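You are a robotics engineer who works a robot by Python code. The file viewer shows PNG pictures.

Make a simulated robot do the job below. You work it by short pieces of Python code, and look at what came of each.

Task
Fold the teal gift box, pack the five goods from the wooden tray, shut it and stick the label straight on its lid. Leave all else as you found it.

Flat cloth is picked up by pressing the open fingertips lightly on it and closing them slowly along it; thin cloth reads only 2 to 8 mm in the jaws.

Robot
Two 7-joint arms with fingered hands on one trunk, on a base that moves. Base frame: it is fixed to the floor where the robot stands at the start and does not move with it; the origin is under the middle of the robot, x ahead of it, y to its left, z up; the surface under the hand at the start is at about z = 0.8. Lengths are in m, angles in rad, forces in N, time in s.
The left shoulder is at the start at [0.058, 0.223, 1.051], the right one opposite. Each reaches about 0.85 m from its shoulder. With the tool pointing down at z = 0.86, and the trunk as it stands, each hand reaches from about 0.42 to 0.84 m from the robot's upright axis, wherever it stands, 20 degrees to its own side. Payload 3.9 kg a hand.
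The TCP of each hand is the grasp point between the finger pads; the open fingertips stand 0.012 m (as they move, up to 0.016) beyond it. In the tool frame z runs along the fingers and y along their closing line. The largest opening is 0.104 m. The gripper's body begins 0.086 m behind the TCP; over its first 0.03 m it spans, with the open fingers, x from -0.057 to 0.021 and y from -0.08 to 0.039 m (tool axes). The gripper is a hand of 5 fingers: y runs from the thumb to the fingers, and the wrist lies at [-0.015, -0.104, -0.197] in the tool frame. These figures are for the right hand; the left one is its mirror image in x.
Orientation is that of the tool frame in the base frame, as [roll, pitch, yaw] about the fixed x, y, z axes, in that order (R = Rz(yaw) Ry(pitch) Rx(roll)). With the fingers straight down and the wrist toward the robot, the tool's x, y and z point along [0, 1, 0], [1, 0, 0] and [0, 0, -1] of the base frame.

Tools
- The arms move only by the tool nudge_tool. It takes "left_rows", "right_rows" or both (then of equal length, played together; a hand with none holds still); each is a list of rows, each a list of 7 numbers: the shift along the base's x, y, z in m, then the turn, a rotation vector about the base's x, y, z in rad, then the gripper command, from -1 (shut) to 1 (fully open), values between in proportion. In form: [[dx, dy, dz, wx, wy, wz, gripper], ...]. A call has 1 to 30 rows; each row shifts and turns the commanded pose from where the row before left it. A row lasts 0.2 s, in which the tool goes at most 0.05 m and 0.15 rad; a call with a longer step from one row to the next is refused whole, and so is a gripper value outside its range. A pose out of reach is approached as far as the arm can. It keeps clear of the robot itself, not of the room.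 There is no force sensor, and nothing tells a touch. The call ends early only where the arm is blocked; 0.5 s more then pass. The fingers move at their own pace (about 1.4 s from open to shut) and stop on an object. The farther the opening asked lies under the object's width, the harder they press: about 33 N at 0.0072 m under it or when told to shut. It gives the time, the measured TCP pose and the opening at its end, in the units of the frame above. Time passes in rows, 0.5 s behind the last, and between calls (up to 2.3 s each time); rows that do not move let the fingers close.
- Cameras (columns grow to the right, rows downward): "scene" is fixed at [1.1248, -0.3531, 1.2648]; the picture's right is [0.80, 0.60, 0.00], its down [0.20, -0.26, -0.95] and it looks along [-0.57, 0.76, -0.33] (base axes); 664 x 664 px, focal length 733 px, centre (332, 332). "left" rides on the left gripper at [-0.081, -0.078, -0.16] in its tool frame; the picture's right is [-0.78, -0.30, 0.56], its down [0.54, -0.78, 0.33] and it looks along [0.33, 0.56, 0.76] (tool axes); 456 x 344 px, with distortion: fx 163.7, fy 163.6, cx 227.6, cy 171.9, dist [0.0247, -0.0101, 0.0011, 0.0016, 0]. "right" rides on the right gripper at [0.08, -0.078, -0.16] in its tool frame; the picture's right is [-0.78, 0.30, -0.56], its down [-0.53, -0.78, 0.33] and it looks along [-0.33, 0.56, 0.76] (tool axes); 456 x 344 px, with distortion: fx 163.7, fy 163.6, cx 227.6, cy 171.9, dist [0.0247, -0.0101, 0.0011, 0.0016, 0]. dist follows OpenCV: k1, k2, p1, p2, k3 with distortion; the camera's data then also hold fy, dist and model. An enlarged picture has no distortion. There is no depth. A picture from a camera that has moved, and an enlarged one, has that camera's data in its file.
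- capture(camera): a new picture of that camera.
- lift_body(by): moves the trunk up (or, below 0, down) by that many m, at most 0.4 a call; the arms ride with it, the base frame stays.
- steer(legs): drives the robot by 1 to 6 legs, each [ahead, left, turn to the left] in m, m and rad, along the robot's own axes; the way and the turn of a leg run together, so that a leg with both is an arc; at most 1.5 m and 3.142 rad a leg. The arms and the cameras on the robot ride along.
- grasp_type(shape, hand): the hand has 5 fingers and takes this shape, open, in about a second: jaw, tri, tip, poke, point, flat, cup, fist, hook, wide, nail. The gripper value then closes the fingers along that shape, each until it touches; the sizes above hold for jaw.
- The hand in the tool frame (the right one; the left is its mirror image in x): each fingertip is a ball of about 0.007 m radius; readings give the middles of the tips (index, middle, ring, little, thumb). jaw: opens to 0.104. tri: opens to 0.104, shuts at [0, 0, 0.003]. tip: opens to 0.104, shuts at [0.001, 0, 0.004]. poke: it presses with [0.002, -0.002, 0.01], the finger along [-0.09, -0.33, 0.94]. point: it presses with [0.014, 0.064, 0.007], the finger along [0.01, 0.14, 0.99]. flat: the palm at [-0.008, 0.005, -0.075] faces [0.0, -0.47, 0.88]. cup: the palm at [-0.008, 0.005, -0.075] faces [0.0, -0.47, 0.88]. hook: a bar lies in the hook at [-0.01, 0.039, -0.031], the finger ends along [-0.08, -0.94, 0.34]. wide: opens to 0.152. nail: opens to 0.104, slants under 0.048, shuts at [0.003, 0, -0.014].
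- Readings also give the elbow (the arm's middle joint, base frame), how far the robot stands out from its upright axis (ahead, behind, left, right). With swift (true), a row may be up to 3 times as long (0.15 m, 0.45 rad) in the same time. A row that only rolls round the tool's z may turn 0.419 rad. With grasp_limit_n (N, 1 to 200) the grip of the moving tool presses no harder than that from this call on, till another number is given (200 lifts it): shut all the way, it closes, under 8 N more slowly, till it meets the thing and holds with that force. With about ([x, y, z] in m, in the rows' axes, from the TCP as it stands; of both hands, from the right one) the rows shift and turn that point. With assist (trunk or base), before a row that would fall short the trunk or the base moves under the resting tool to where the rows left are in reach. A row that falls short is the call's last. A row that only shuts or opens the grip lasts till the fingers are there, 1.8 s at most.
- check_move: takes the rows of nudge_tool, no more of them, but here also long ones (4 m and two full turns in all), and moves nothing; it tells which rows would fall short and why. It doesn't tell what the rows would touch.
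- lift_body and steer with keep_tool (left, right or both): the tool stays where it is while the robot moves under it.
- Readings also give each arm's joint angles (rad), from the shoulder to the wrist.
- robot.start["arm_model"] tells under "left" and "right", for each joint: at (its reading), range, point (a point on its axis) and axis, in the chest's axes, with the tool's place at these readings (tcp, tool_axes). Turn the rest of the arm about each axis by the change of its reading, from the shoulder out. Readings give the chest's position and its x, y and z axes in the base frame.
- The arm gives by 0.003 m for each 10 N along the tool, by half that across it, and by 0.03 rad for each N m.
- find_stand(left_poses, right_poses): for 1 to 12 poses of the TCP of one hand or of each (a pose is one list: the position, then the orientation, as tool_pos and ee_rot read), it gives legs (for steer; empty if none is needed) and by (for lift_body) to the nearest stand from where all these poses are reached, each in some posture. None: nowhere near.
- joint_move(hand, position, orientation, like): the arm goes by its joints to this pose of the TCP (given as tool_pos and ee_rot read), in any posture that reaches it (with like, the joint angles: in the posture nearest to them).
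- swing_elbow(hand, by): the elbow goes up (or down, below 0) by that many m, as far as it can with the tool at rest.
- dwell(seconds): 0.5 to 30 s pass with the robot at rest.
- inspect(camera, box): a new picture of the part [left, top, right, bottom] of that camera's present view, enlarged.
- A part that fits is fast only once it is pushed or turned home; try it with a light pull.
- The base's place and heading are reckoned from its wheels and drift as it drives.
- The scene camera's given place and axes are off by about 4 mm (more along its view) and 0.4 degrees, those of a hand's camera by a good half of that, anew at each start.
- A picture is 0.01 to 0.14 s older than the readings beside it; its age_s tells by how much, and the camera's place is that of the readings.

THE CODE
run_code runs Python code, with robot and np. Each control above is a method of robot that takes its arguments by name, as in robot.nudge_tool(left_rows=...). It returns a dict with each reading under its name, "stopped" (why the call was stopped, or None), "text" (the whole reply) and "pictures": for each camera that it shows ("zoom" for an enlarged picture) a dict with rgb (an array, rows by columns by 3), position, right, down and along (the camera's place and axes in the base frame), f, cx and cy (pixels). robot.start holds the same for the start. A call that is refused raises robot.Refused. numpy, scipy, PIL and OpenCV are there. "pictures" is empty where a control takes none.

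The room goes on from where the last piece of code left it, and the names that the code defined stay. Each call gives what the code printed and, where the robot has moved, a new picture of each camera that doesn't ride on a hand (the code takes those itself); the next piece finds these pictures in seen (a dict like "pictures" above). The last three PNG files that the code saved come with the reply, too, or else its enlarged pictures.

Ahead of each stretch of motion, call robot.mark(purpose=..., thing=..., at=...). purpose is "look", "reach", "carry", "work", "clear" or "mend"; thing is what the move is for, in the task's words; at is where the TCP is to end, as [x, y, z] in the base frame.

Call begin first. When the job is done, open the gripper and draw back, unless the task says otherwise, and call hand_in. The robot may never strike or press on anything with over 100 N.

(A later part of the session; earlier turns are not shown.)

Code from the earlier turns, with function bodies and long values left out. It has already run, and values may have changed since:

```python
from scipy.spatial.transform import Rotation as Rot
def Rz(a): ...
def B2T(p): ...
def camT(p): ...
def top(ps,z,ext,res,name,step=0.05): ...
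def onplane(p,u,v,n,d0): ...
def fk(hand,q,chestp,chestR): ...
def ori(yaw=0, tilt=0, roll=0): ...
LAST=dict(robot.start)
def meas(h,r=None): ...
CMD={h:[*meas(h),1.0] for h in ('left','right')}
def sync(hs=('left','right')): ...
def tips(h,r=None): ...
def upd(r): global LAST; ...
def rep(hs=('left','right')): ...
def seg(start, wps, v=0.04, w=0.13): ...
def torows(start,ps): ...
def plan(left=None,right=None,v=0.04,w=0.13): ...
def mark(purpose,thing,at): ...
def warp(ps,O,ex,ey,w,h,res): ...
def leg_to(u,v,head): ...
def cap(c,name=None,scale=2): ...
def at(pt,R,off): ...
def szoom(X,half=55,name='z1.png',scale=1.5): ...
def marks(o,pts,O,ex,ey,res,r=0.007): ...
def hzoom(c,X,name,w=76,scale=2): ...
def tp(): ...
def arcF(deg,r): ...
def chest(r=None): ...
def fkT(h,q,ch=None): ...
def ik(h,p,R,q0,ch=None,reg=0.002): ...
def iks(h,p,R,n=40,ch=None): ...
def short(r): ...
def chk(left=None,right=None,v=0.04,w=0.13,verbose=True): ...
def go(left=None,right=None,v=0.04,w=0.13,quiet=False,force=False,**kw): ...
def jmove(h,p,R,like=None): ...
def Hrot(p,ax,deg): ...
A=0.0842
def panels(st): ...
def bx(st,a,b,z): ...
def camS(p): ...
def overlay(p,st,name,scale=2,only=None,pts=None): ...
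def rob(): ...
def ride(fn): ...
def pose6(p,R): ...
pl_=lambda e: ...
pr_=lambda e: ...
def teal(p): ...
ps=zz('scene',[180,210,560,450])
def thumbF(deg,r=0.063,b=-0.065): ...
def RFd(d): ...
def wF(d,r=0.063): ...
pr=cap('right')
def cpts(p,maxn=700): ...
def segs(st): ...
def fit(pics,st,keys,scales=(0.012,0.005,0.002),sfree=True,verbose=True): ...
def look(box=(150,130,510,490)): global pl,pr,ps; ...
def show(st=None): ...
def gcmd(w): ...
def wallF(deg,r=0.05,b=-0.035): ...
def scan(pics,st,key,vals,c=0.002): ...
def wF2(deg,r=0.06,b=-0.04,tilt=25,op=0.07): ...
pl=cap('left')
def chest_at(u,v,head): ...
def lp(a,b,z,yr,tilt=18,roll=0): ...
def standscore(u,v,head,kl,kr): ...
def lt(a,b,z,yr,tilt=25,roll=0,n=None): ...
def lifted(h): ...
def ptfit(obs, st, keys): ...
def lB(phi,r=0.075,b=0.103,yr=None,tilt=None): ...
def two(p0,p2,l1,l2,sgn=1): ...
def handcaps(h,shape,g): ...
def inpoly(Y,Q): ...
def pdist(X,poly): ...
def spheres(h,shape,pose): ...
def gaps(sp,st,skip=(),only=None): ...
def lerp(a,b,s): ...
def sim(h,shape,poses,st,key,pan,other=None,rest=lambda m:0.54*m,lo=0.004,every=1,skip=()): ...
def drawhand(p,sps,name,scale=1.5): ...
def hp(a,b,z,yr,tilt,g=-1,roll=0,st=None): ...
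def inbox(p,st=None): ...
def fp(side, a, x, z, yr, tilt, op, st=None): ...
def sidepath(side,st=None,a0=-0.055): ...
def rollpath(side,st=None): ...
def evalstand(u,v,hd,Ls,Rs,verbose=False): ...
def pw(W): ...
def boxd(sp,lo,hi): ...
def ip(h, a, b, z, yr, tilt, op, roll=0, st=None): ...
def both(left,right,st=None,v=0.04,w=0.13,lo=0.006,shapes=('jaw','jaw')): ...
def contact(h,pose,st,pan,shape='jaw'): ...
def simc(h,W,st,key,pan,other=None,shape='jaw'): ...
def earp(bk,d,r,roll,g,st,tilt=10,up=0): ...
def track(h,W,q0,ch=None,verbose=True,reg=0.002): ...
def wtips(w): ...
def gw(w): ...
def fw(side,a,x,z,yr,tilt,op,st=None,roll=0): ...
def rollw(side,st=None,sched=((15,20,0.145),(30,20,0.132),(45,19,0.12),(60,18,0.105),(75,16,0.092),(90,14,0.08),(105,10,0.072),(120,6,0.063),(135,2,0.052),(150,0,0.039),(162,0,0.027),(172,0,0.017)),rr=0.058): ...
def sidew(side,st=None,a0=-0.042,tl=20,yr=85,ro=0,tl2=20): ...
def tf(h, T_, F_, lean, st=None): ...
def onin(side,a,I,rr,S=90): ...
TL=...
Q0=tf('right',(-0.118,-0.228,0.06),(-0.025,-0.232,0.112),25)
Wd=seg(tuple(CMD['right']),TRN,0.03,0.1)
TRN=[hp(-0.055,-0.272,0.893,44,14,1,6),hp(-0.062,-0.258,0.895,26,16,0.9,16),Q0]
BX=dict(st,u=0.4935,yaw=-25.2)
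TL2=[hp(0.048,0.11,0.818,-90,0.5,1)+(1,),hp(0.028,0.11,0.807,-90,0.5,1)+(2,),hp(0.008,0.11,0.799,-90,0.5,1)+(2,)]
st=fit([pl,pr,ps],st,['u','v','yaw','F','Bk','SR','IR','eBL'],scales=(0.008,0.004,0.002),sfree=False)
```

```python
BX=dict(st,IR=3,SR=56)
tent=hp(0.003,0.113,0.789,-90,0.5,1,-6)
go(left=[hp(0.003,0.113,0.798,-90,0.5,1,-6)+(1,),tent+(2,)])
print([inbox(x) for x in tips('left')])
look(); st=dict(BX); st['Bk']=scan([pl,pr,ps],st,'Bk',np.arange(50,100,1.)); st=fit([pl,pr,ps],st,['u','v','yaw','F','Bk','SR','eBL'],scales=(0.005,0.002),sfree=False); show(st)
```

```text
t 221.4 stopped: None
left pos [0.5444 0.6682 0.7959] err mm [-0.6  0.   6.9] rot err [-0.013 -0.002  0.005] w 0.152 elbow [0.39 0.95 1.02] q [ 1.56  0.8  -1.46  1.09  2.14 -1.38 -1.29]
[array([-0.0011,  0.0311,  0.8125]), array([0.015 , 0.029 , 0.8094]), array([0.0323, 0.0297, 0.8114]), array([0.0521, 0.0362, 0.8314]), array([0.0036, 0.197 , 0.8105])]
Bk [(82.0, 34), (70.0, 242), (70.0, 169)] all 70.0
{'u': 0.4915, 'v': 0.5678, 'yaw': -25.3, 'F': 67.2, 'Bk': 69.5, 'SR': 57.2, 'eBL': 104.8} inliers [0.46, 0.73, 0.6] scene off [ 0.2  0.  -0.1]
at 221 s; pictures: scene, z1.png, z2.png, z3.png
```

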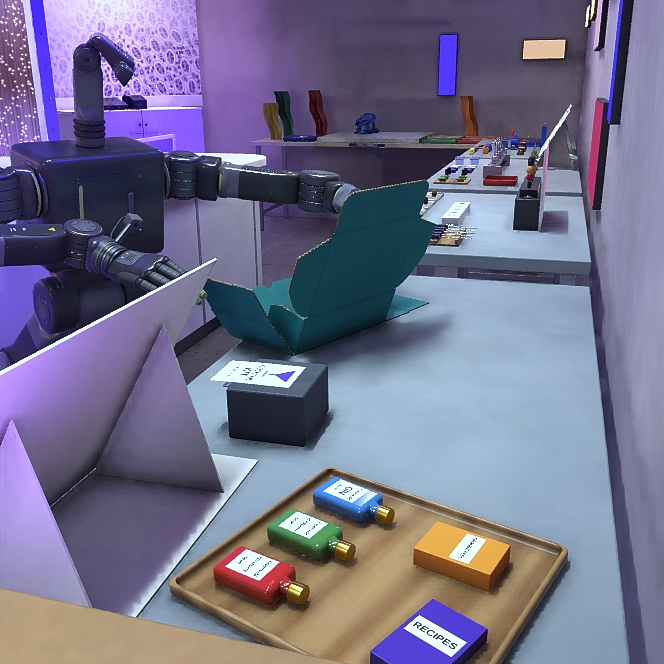

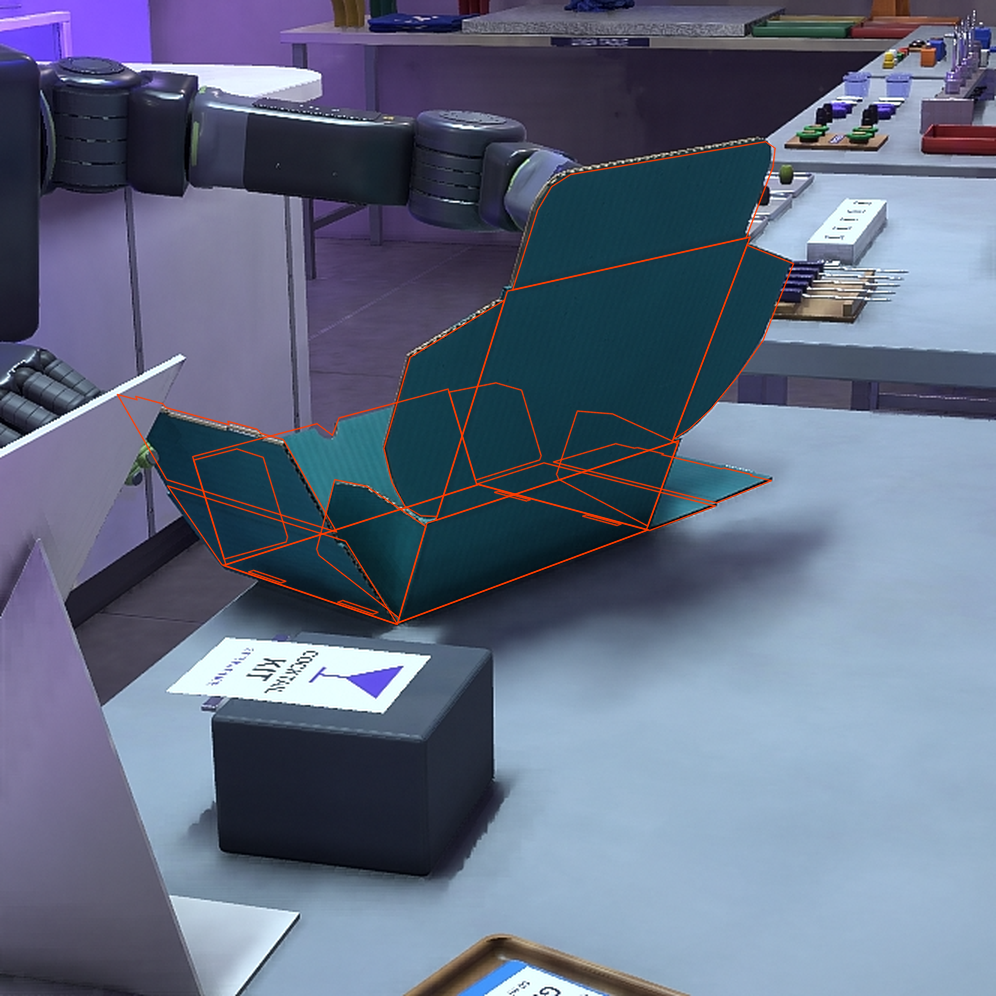

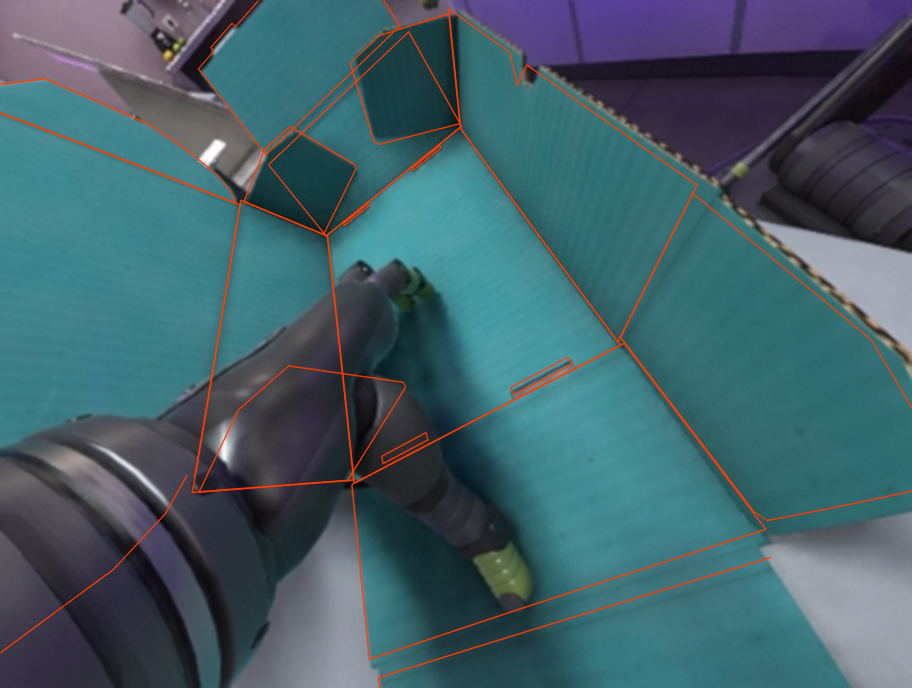

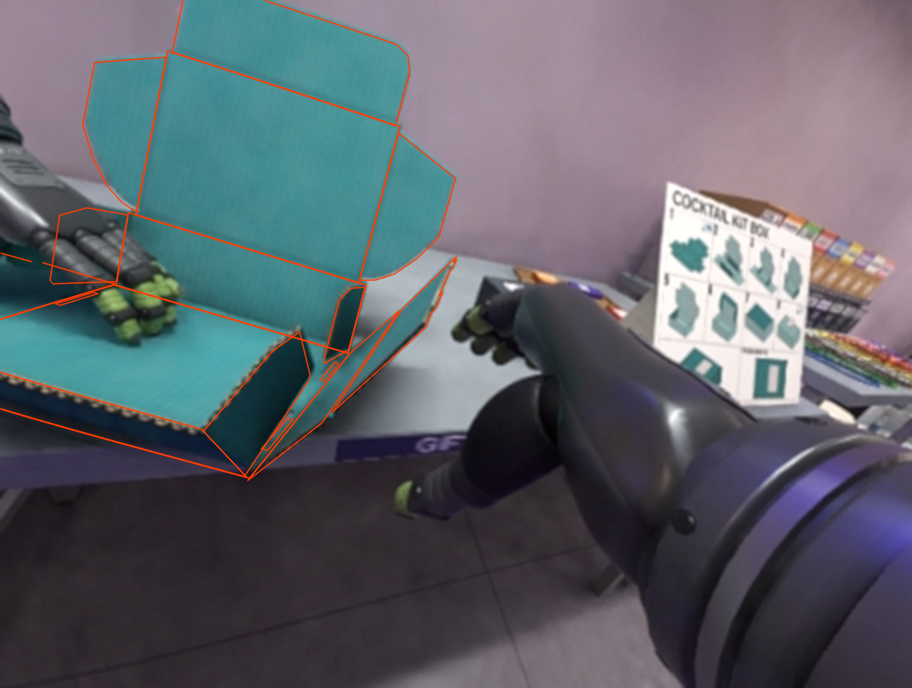

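```python
BX=dict(st,u=0.4935)
pz=hzoom('right',bx(BX,0.03,0.13,0.85),'z1.png',w=110); overlay(pz,dict(BX,eBL=90),'z1.png',2,only=['earBL','base','back','slotL1','slotL-1'])
pz2=hzoom('left',bx(BX,0.03,0.13,0.84),'z2.png',w=140); overlay(pz2,dict(BX,eBL=90),'z2.png',2,only=['earBL','base','back','slotL1','slotL-1'])
p_,R_=meas('left')
for e in (70,80,90,100):
    print(e,((panels(dict(BX,eBL=e))['earBL'][[3,4]]-p_)@R_).round(3).tolist())
```

```text
70 [[0.024, -0.04, -0.094], [0.051, -0.031, -0.098]]
80 [[0.021, -0.027, -0.094], [0.049, -0.022, -0.098]]
90 [[0.02, -0.013, -0.094], [0.048, -0.013, -0.098]]
100 [[0.021, 0.001, -0.094], [0.049, -0.004, -0.098]]
at 221 s; pictures: z1.png, z2.png
```

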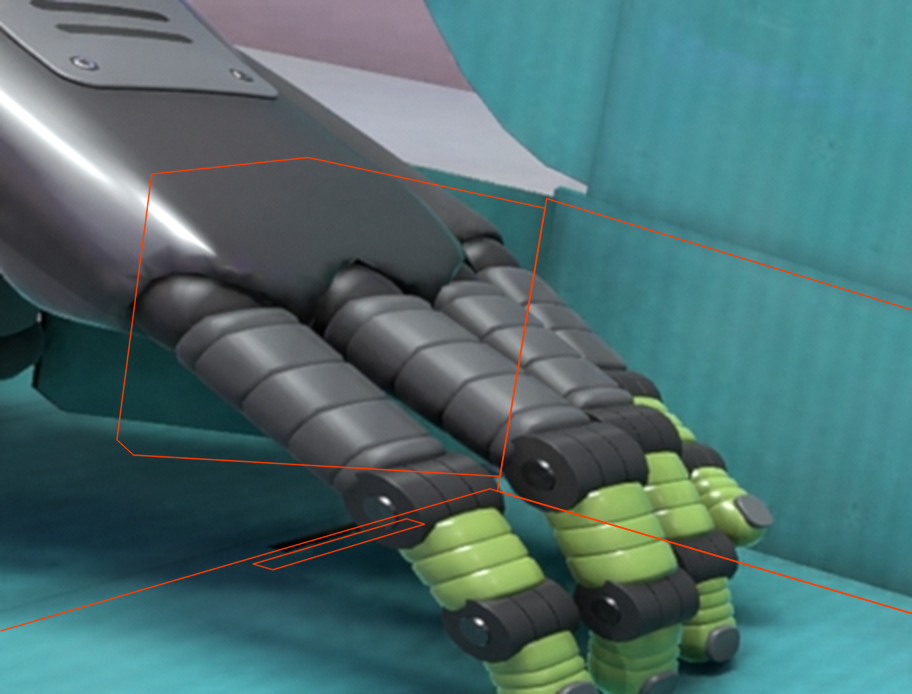

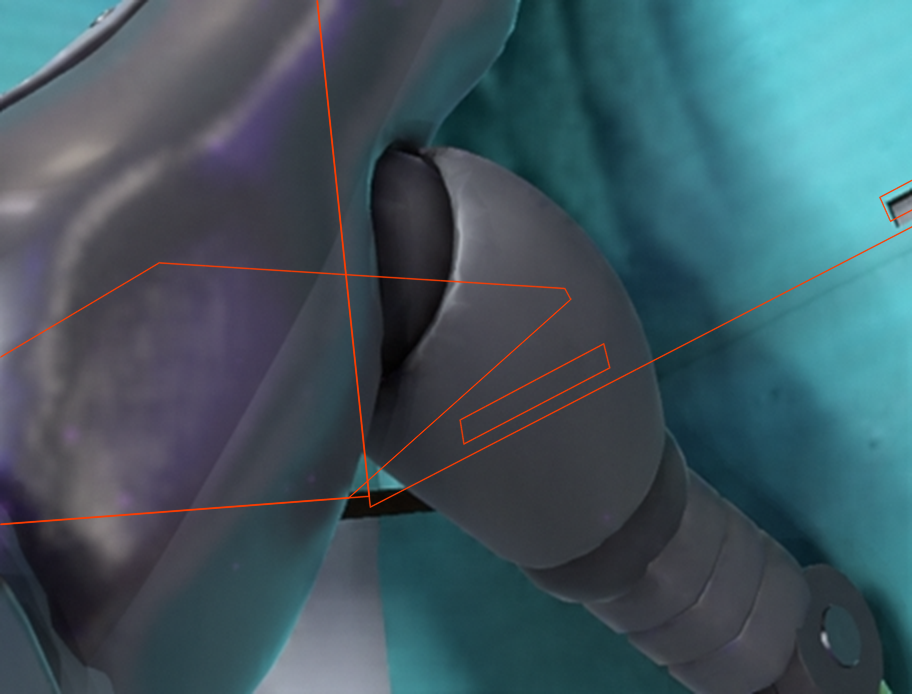

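```python
def rotcrease(pose,dk,st):
    # the pose carried along with the back wall when that turns by dk degrees (+ = more upright)
    o=bx(st,A,0,0.8018); ax=Rz(np.radians(st['yaw']))@np.array([0,-1.,0]); Q_=Rot.from_rotvec(ax*np.radians(dk)).as_matrix()
    return (o+Q_@(pose[0]-o),Q_@pose[1],pose[2])
e_=np.radians(96); rr_=0.058
def pinL(g):
    w_=hp(A-rr_*np.sin(e_),0.1275+rr_*np.cos(e_),0.82,-84,-10,g,25)
    zi=(w_[0]+w_[1]@np.array([-0.006,0.007,0.004]))[2]; return (w_[0]+[0,0,0.8103-zi],w_[1],g)
PF=pinL(gw(0.002)); print(inbox(PF[0]))
SU=dict(BX,Bk=87,eBL=96)
print({k:(round(v[0]*1000),str(v[1])) for k,v in gaps(spheres('left','wide',PF),SU).items() if v[0]<0.02})
JC=np.array([[-0.006,0.007,0.004],[0.011,0.007,0.004],[0.027,0.008,0],[0.042,0.01,-0.012],[0,-0.008,0.003]])
print([inbox(PF[0]+PF[1]@t) for t in JC])
for bk in (58,66,76):
    P0=rotcrease(pinL(gw(0.04)),bk-87,BX); pw([P0]); print({k:(round(v[0]*1000),str(v[1])) for k,v in gaps(spheres('left','wide',P0),dict(SU,Bk=bk)).items() if v[0]<0.02})
track('left',[rotcrease(PF,d_,BX) for d_ in (-29,-15,0)],LAST['left_joint angles'])
```

```text
[0.0265 0.1214 0.8176]
{'base': (0, 't0'), 'back': (17, 't3'), 'earBL': (-2, 't0'), 'outL': (5, 'tt'), 'table': (3, 't0')}
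[array([0.0234, 0.1153, 0.8103]), array([0.0389, 0.1156, 0.8174]), array([0.0519, 0.1142, 0.8274]), array([0.0609, 0.1101, 0.844 ]), array([0.0269, 0.1299, 0.8163])]
[0.0414 0.1214 0.8436] yr -89 tilt 12 g -0.47 ()
{'back': (16, 't3'), 'earBL': (17, 'thenar')}
[0.036  0.1214 0.8372] yr -89 tilt 12 g -0.47 ()
{'base': (18, 't0'), 'back': (16, 't3'), 'earBL': (17, 'thenar')}
[0.0306 0.1214 0.8283] yr -89 tilt 18 g -0.47 ()
{'base': (8, 't0'), 'back': (16, 't3'), 'earBL': (17, 'thenar'), 'outL': (20, 'tt'), 'table': (11, 't0')}
[ 1.73  0.64 -1.54  0.9   2.   -1.51 -1.24] 0.0 elbow [0.4  0.9  1.05]
[ 1.7   0.86 -1.53  1.31  1.87 -1.22 -1.14] 0.0 elbow [0.39 0.96 1.04]
[ 1.63  1.02 -1.53  1.61  1.66 -0.92 -1.06] 0.0 elbow [0.37 1.01 1.03]
at 221 s; pictures: none, as the robot has not moved
```

```python
P0=rotcrease(pinL(gw(0.04)),61-87,BX)
mark('mend','rear-left ear of the gift box',P0[0])
go(left=[hp(0.012,0.114,0.812,-90,0,gw(0.14),-5)+(2,),hp(0.028,0.118,0.836,-88,-5,gw(0.10),-3)+(3,),P0+(4,)])
print(LAST['left_fingertips'])
look(); st=dict(BX,eBL=92); st['Bk']=scan([pl,pr,ps],st,'Bk',np.arange(50,100,1.)); st['eBL']=scan([pl,pr,ps],st,'eBL',np.arange(60,110,1.)); st=fit([pl,pr,ps],st,['u','v','yaw','F','Bk','SR','eBL'],scales=(0.005,0.002),sfree=False); show(st)
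pz=hzoom('right',bx(BX,0.03,0.13,0.85),'z1.png',w=110); overlay(pz,st,'z1.png',2,only=['earBL','base','back','slotL1','slotL-1'])
```

```text
t 223.8 stopped: None
left pos [0.5816 0.6626 0.8419] err mm [0.7 1.8 0.6] rot err [-0.001 -0.003  0.001] w 0.0558 elbow [0.4  0.92 1.05] q [ 1.73  0.71 -1.55  1.03  1.98 -1.44 -1.19]
[[-0.0056, 0.0299, 0.0042], [0.012, 0.0312, 0.0032], [0.0277, 0.0315, -0.0002], [0.0426, 0.0382, -0.0126], [0.0, -0.0399, 0.003]]
Bk [(56.0, 35), (57.0, 200), (58.0, 97)] all 57.0
eBL [(109.0, 15), (86.0, 27), (109.0, 2)] all 86.0
{'u': 0.4919, 'v': 0.5676, 'yaw': -25.4, 'F': 67.3, 'Bk': 57.2, 'SR': 56.8, 'eBL': 107.5} inliers [0.49, 0.73, 0.56] scene off [0.1 0.  0.1]
at 224 s; pictures: scene, z2.png, z3.png, z1.png
```

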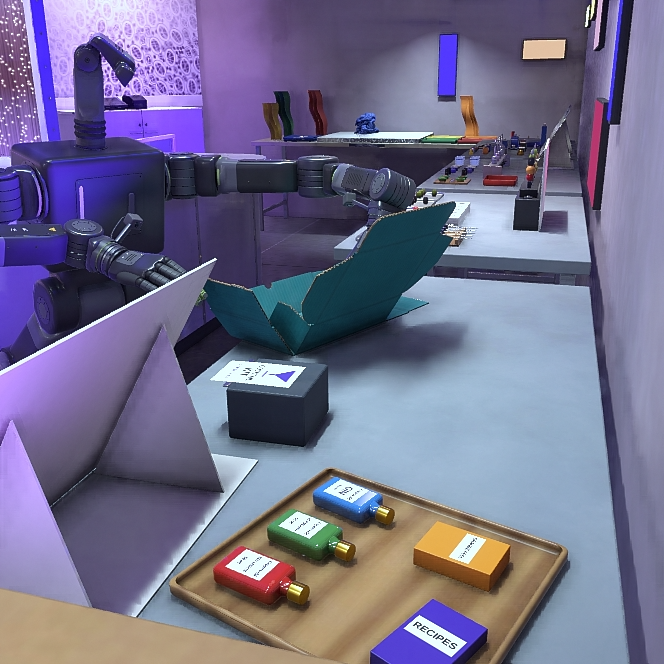

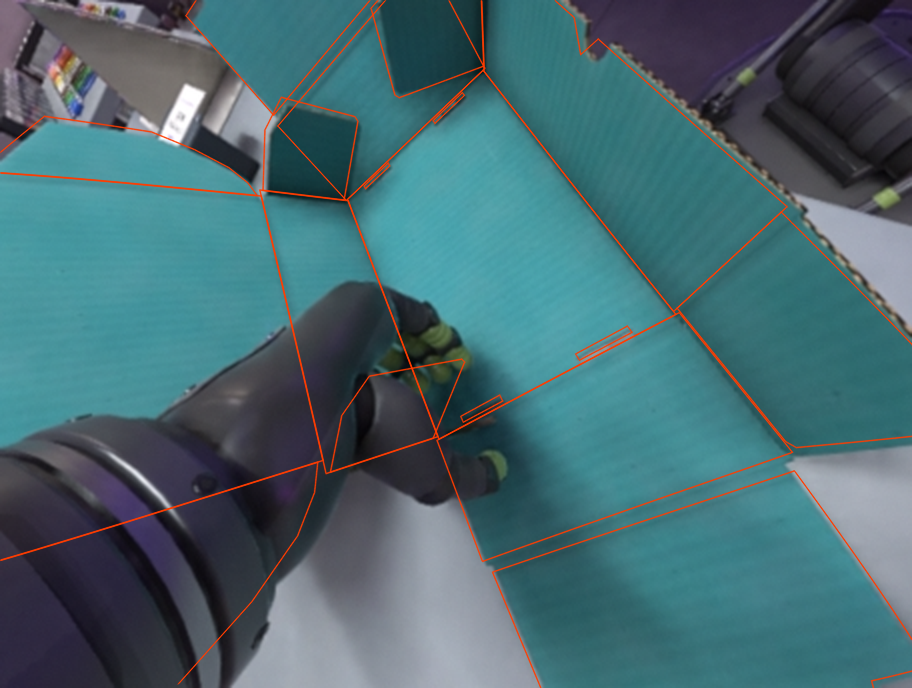

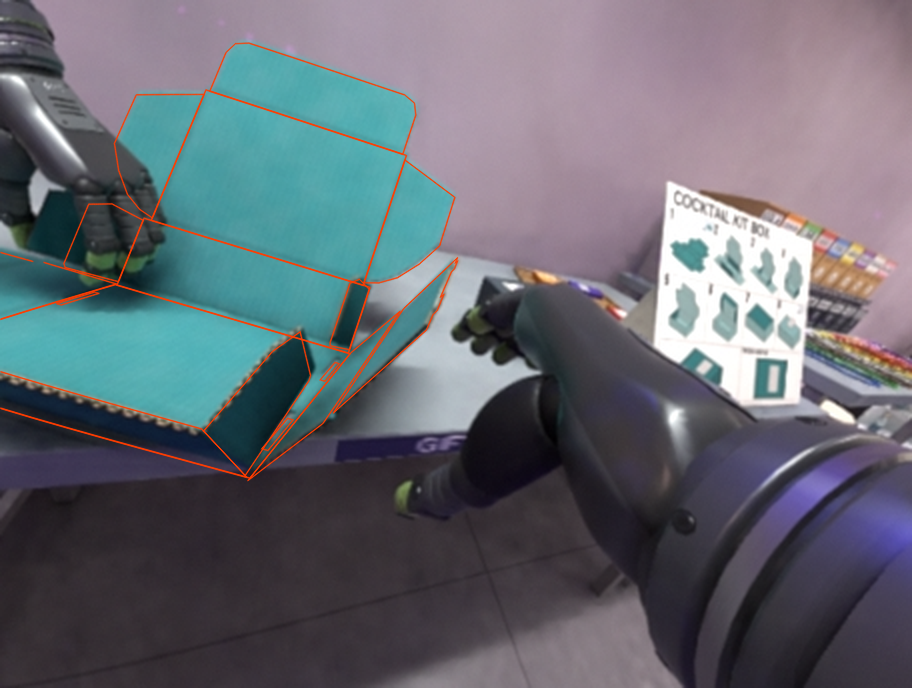

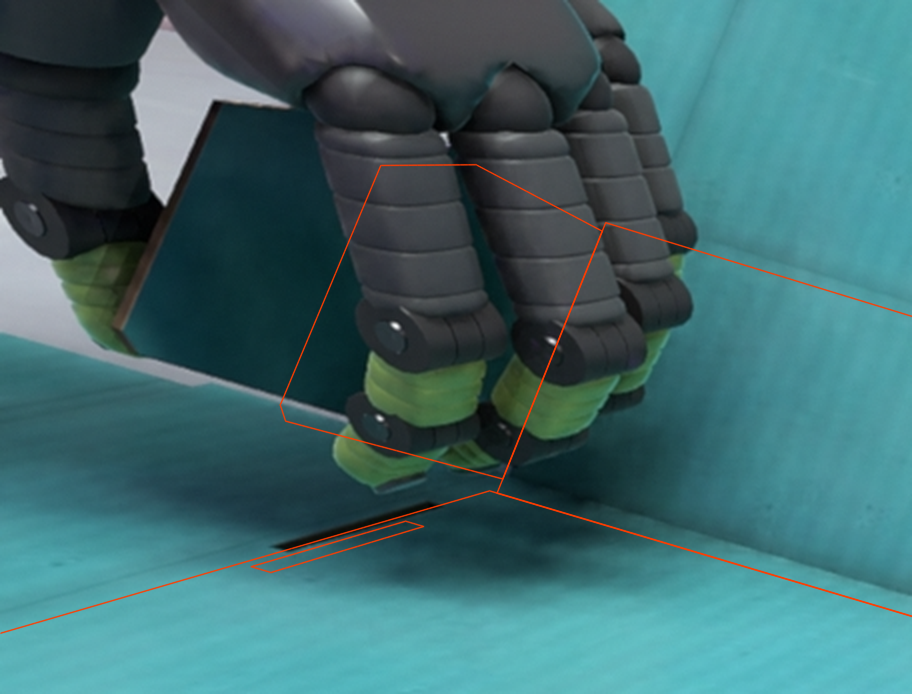

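```python
BX=dict(st,eBL=84,u=0.4928)
Pg=rotcrease(pinL(gw(0.02)),57.2-87,BX); Pg=(Pg[0]+[0,0,0.001],Pg[1],Pg[2])
go(left=[Pg+(1,),(None,None,-1,1)],grasp_limit_n=33)
print(LAST['left_fingertips'])
mark('work','back wall of the gift box, by its rear-left ear',PF[0])
go(left=[rotcrease(pinL(-1),d_,BX) for d_ in (-23,-16,-9,-4)])
print([inbox(x) for x in tips('left')])
look(); st=dict(BX,eBL=96); st['Bk']=scan([pl,pr,ps],st,'Bk',np.arange(50,100,1.)); st=fit([pl,pr,ps],st,['u','v','yaw','F','Bk','SR'],scales=(0.008,0.004,0.002),sfree=False); show(st)
pz=hzoom('right',bx(BX,0.03,0.13,0.84),'z2.png',w=110); overlay(pz,st,'z2.png',2,only=['earBL','base','back','slotL1','slotL-1'])
```

```text
t 226.5 stopped: None
left pos [0.5818 0.66   0.8454] err mm [-1.   0.8  0.2] rot err [ 0.001 -0.002  0.003] w 0.0 elbow [0.4  0.9  1.05] q [ 1.74  0.64 -1.55  0.9   2.   -1.52 -1.22]
[[-0.004, 0.007, 0.0038], [0.0119, 0.0043, 0.0035], [0.0278, 0.0008, -0.0006], [0.0428, 0.0023, -0.0119], [-0.0008, -0.0064, 0.0022]]
t 227.9 stopped: None
left pos [0.5691 0.666  0.824 ] err mm [-0.9  0.7  2.4] rot err [ 0.005 -0.003  0.   ] w 0.0 elbow [0.37 1.01 1.04] q [ 1.69  0.99 -1.57  1.56  1.73 -0.99 -1.07]
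[array([0.0229, 0.1156, 0.8172]), array([0.0399, 0.1194, 0.825 ]), array([0.0519, 0.1224, 0.8348]), array([0.0635, 0.1184, 0.8497]), array([0.0253, 0.1264, 0.8229])]
Bk [(74.0, 33), (85.0, 66), (80.0, 97)] all 80.0
{'u': 0.4957, 'v': 0.5789, 'yaw': -23.5, 'F': 66.8, 'Bk': 80.3, 'SR': 55.3} inliers [0.47, 0.69, 0.56] scene off [ 0.3  0.1 -0. ]
at 228 s; pictures: scene, z1.png, z3.png, z2.png
```

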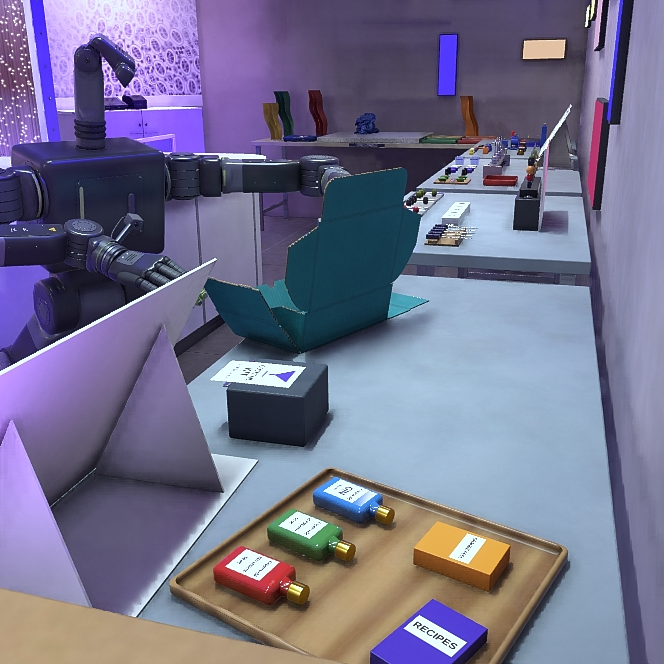

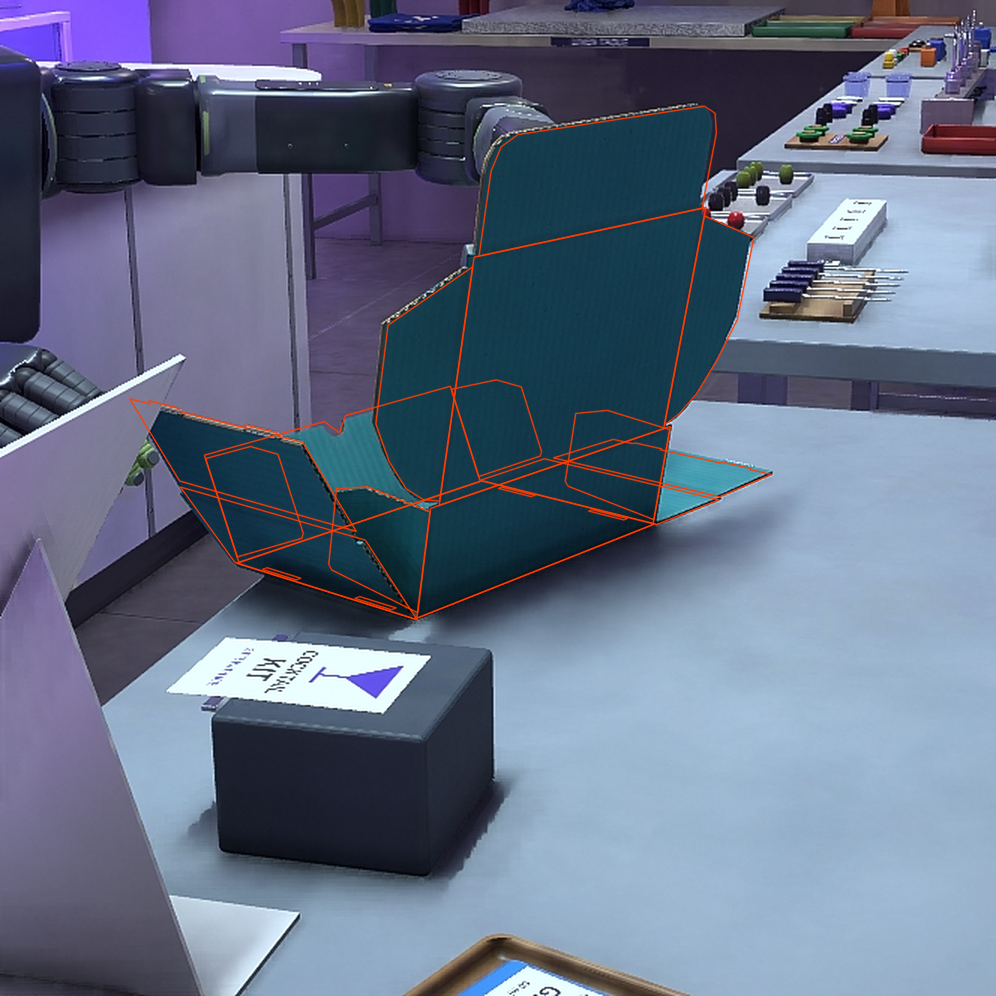

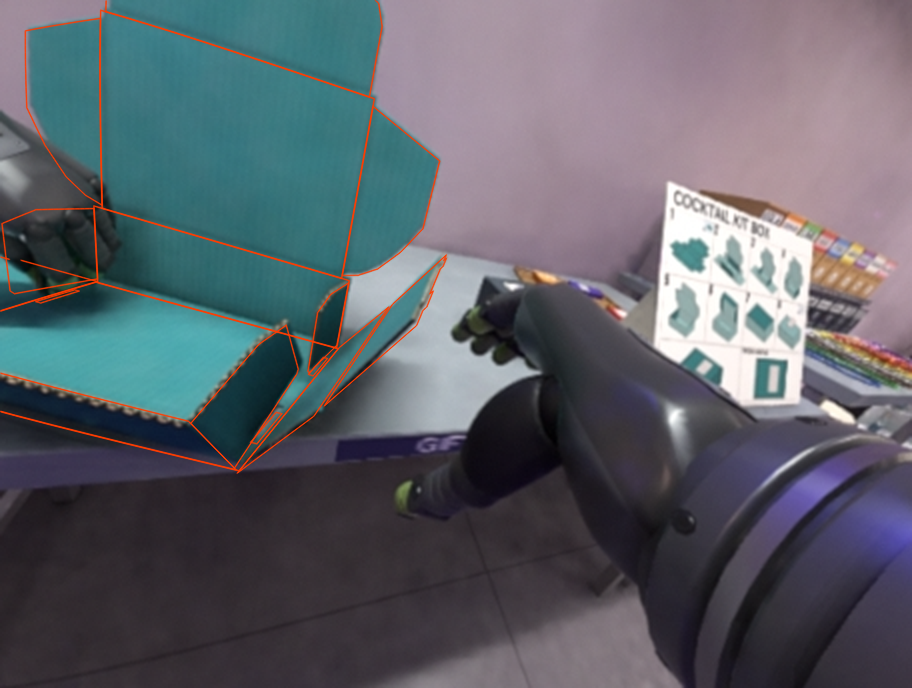

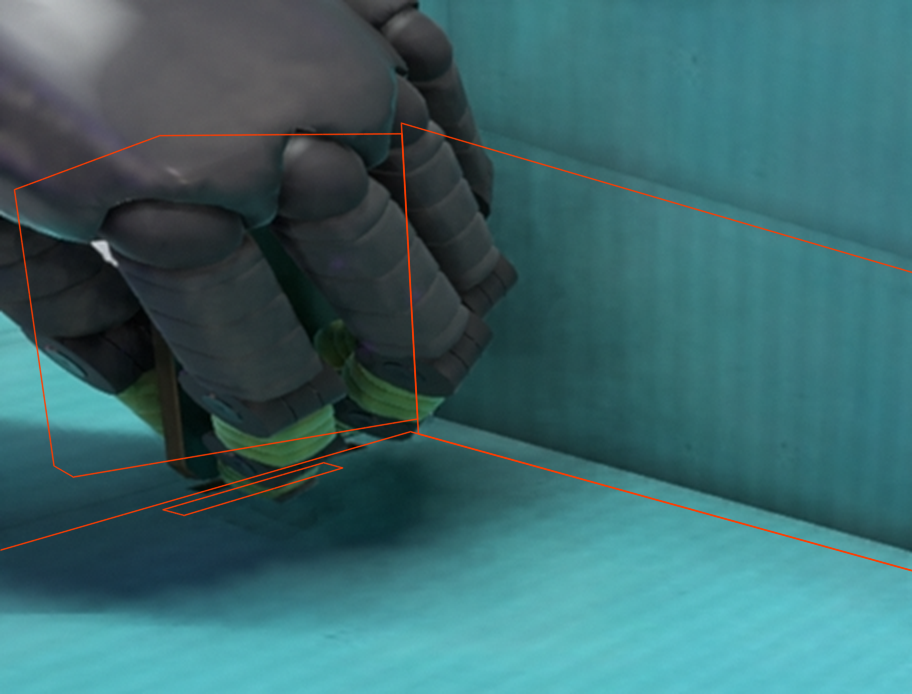

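```python
go(left=[(PF[0],PF[1],-1,1),(PF[0]-[0,0,0.007],PF[1],-1,2)])
BX=dict(st,eBL=110)
print([inbox(x) for x in tips('left')])
look(); st=dict(BX); st['Bk']=scan([pl,pr,ps],st,'Bk',np.arange(70,100,1.)); st=fit([pl,pr,ps],st,['u','v','yaw','F','Bk','SR','eFR','eBR'],scales=(0.005,0.002),sfree=False); show(st)
```

```text
t 228.8 stopped: None
left pos [0.5667 0.6669 0.8175] err mm [-2.7  0.6  6.9] rot err [-0.01  -0.004 -0.003] w 0.0 elbow [0.37 1.02 1.04] q [ 1.66  1.03 -1.57  1.63  1.67 -0.9  -1.05]
[array([0.0266, 0.1029, 0.8105]), array([0.0427, 0.1076, 0.8199]), array([0.0543, 0.109 , 0.8302]), array([0.0646, 0.1049, 0.846 ]), array([0.0287, 0.1154, 0.8158])]
Bk [(85.0, 44), (85.0, 98), (86.0, 247)] all 86.0
{'u': 0.4956, 'v': 0.5799, 'yaw': -23.2, 'F': 66.4, 'Bk': 85.8, 'SR': 54.3, 'eFR': 89.7, 'eBR': 89.6} inliers [0.52, 0.6, 0.71] scene off [ 0.2  0.  -0. ]
at 229 s; pictures: scene, z1.png, z2.png, z3.png
```

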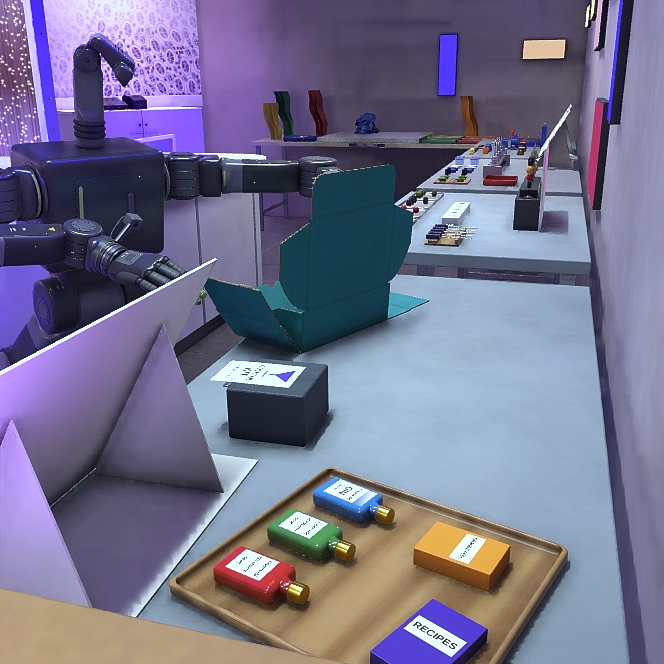

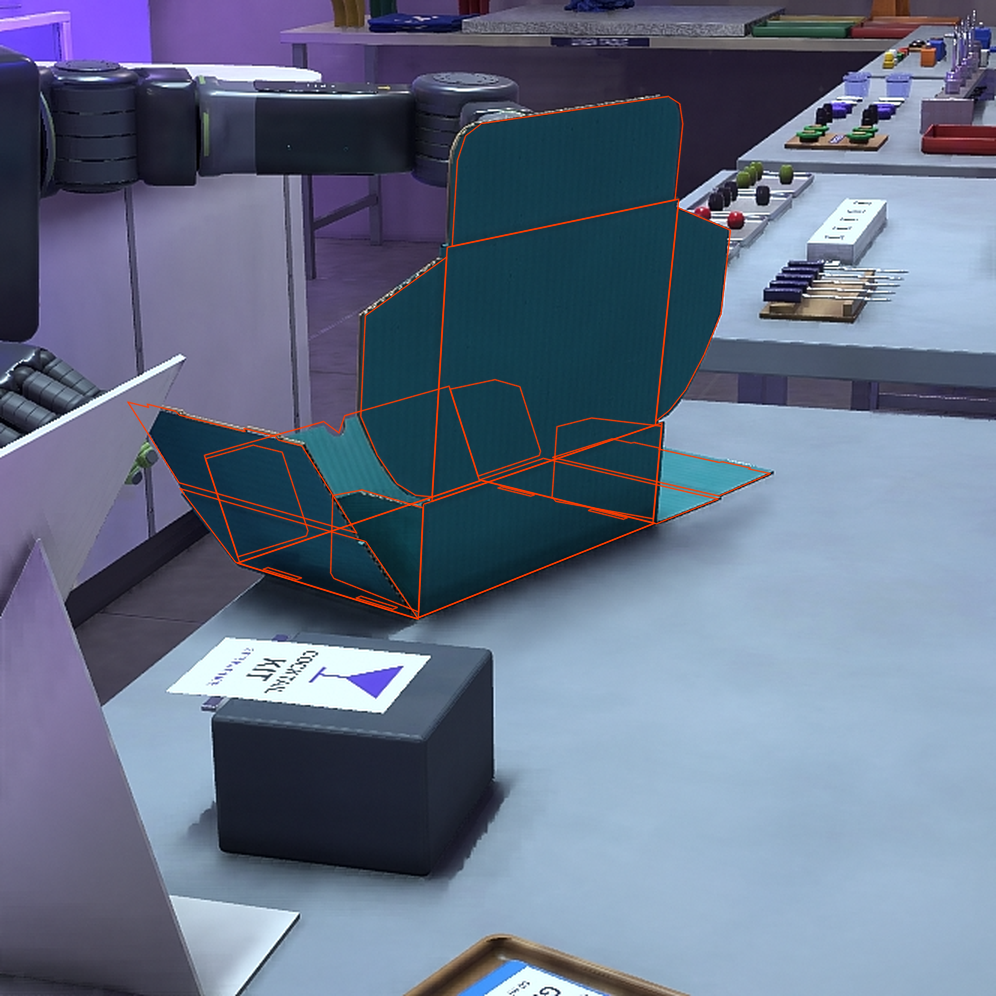

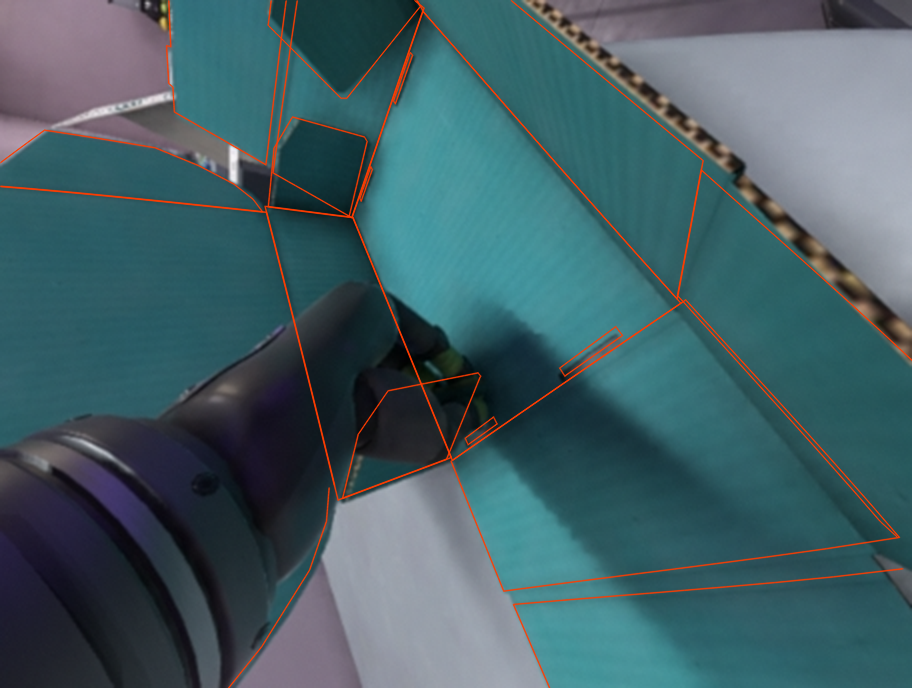

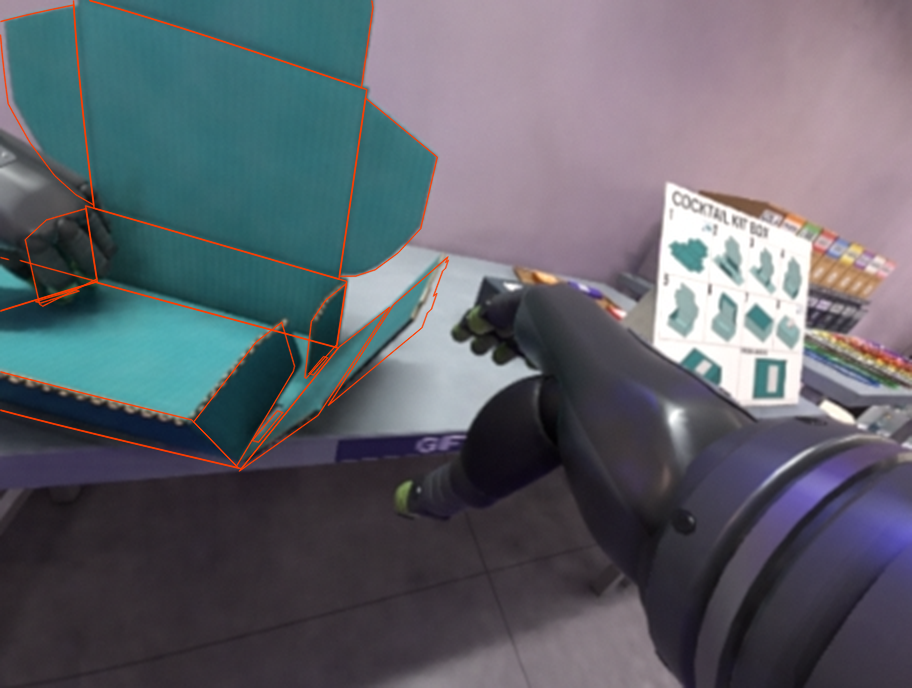

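```python
BX=dict(st,IR=2,SR=56)
Q2=[tf('right',(-0.122,-0.205,0.058),onin('R',-0.035,6,0.045,58),25),
    tf('right',(-0.126,-0.175,0.058),onin('R',-0.038,18,0.045,72),25),
    tf('right',(-0.128,-0.14,0.06),onin('R',-0.04,28,0.045,84),25),
    tf('right',(-0.128,-0.115,0.062),onin('R',-0.04,36,0.044),25),
    tf('right',(-0.11,-0.113,0.063),onin('R',-0.033,40,0.044),24),
    tf('right',(-0.097,-0.113,0.064),onin('R',-0.028,44,0.044),22)]
pw(Q2)
for w_,(S_,I_,F_) in zip(Q2,[(58,6,66),(72,18,66),(84,28,66),(90,36,66),(90,40,76),(90,44,87)]):
    sp=spheres('right','jaw',w_); print(S_,I_,{k:(round(v[0]*1000),str(v[1])) for k,v in gaps(sp,dict(BX,SR=S_,IR=I_,F=F_)).items() if v[0]<0.008})
track('right',Q2,LAST['right_joint angles'])
mark('work','right side wall and front wall of the gift box',Q2[-1][0])
go(right=[Q2[0]+(1,)]+[w_+(2,) for w_ in Q2[1:]],grasp_limit_n=33)
print([inbox(x) for x in tips('right')])
look(); st=dict(BX,SR=90,IR=44,F=86); st['F']=scan([pl,pr,ps],st,'F',np.arange(60,100,1.)); st=fit([pl,pr,ps],st,['u','v','yaw','F','Bk','SR','IR'],scales=(0.006,0.003,0.002),sfree=False); show(st)
```

```text
[-0.0791 -0.2078  0.8877] yr 12 tilt 40 g 0.66 ()
[-0.0824 -0.1735  0.8962] yr 21 tilt 45 g 0.88 ()
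[-0.0843 -0.1381  0.8989] yr 22 tilt 45 g 0.89 ()
[-0.0845 -0.1159  0.8978] yr 17 tilt 43 g 0.81 ()
[-0.0721 -0.1134  0.8976] yr 19 tilt 45 g 0.62 ()
[-0.063  -0.1119  0.8973] yr 21 tilt 46 g 0.47 ()
58 6 {'inR': (-1, 'f0')}
72 18 {'inR': (0, 't0')}
84 28 {'inR': (1, 't0')}
90 36 {'front': (5, 'tt'), 'inR': (1, 't0')}
90 40 {'front': (0, 'tt'), 'earFR': (7, 'tt'), 'inR': (1, 't0')}
90 44 {'front': (0, 'tt'), 'earFR': (7, 'tt'), 'inR': (1, 't0')}
[ 1.61  0.84 -1.71  2.31  0.09 -1.04  1.94] 0.0 elbow [-0.04  0.16  1.02]
[ 1.56  0.78 -1.71  2.3  -0.1  -0.99  1.95] 0.0 elbow [-0.03  0.17  1.01]
[ 1.55  0.66 -1.7   2.27 -0.09 -1.08  1.95] 0.0 elbow [0.01 0.18 1.  ]
[ 1.56  0.54 -1.68  2.25 -0.02 -1.23  1.94] 0.0 elbow [0.04 0.2  1.  ]
[ 1.55  0.54 -1.69  2.21 -0.08 -1.2   1.94] 0.0 elbow [0.05 0.21 1.  ]
[ 1.56  0.54 -1.7   2.17 -0.1  -1.14  1.93] 0.0 elbow [0.05 0.2  1.  ]
t 231.7 stopped: None
right pos [0.3932 0.5015 0.8982] err mm [-0.3 -0.5  0.9] rot err [ 0.    -0.004 -0.   ] w 0.0787 elbow [0.05 0.2  1.  ] q [ 1.54  0.55 -1.69  2.18 -0.11 -1.14  1.92]
[array([-0.0222, -0.103 ,  0.9358]), array([-0.0229, -0.1185,  0.9204]), array([-0.019 , -0.134 ,  0.9192]), array([-0.0205, -0.1531,  0.9225]), array([-0.1011, -0.1143,  0.8643])]
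F [(85.0, 97), (70.0, 39), (60.0, 15)] all 86.0
{'u': 0.504, 'v': 0.5733, 'yaw': -21.2, 'F': 81.5, 'Bk': 86.4, 'SR': 90.6, 'IR': 42.6} inliers [0.58, 0.49, 0.71] scene off [ 0.3 -0.  -0.2]
at 232 s; pictures: scene, z1.png, z2.png, z3.png
```

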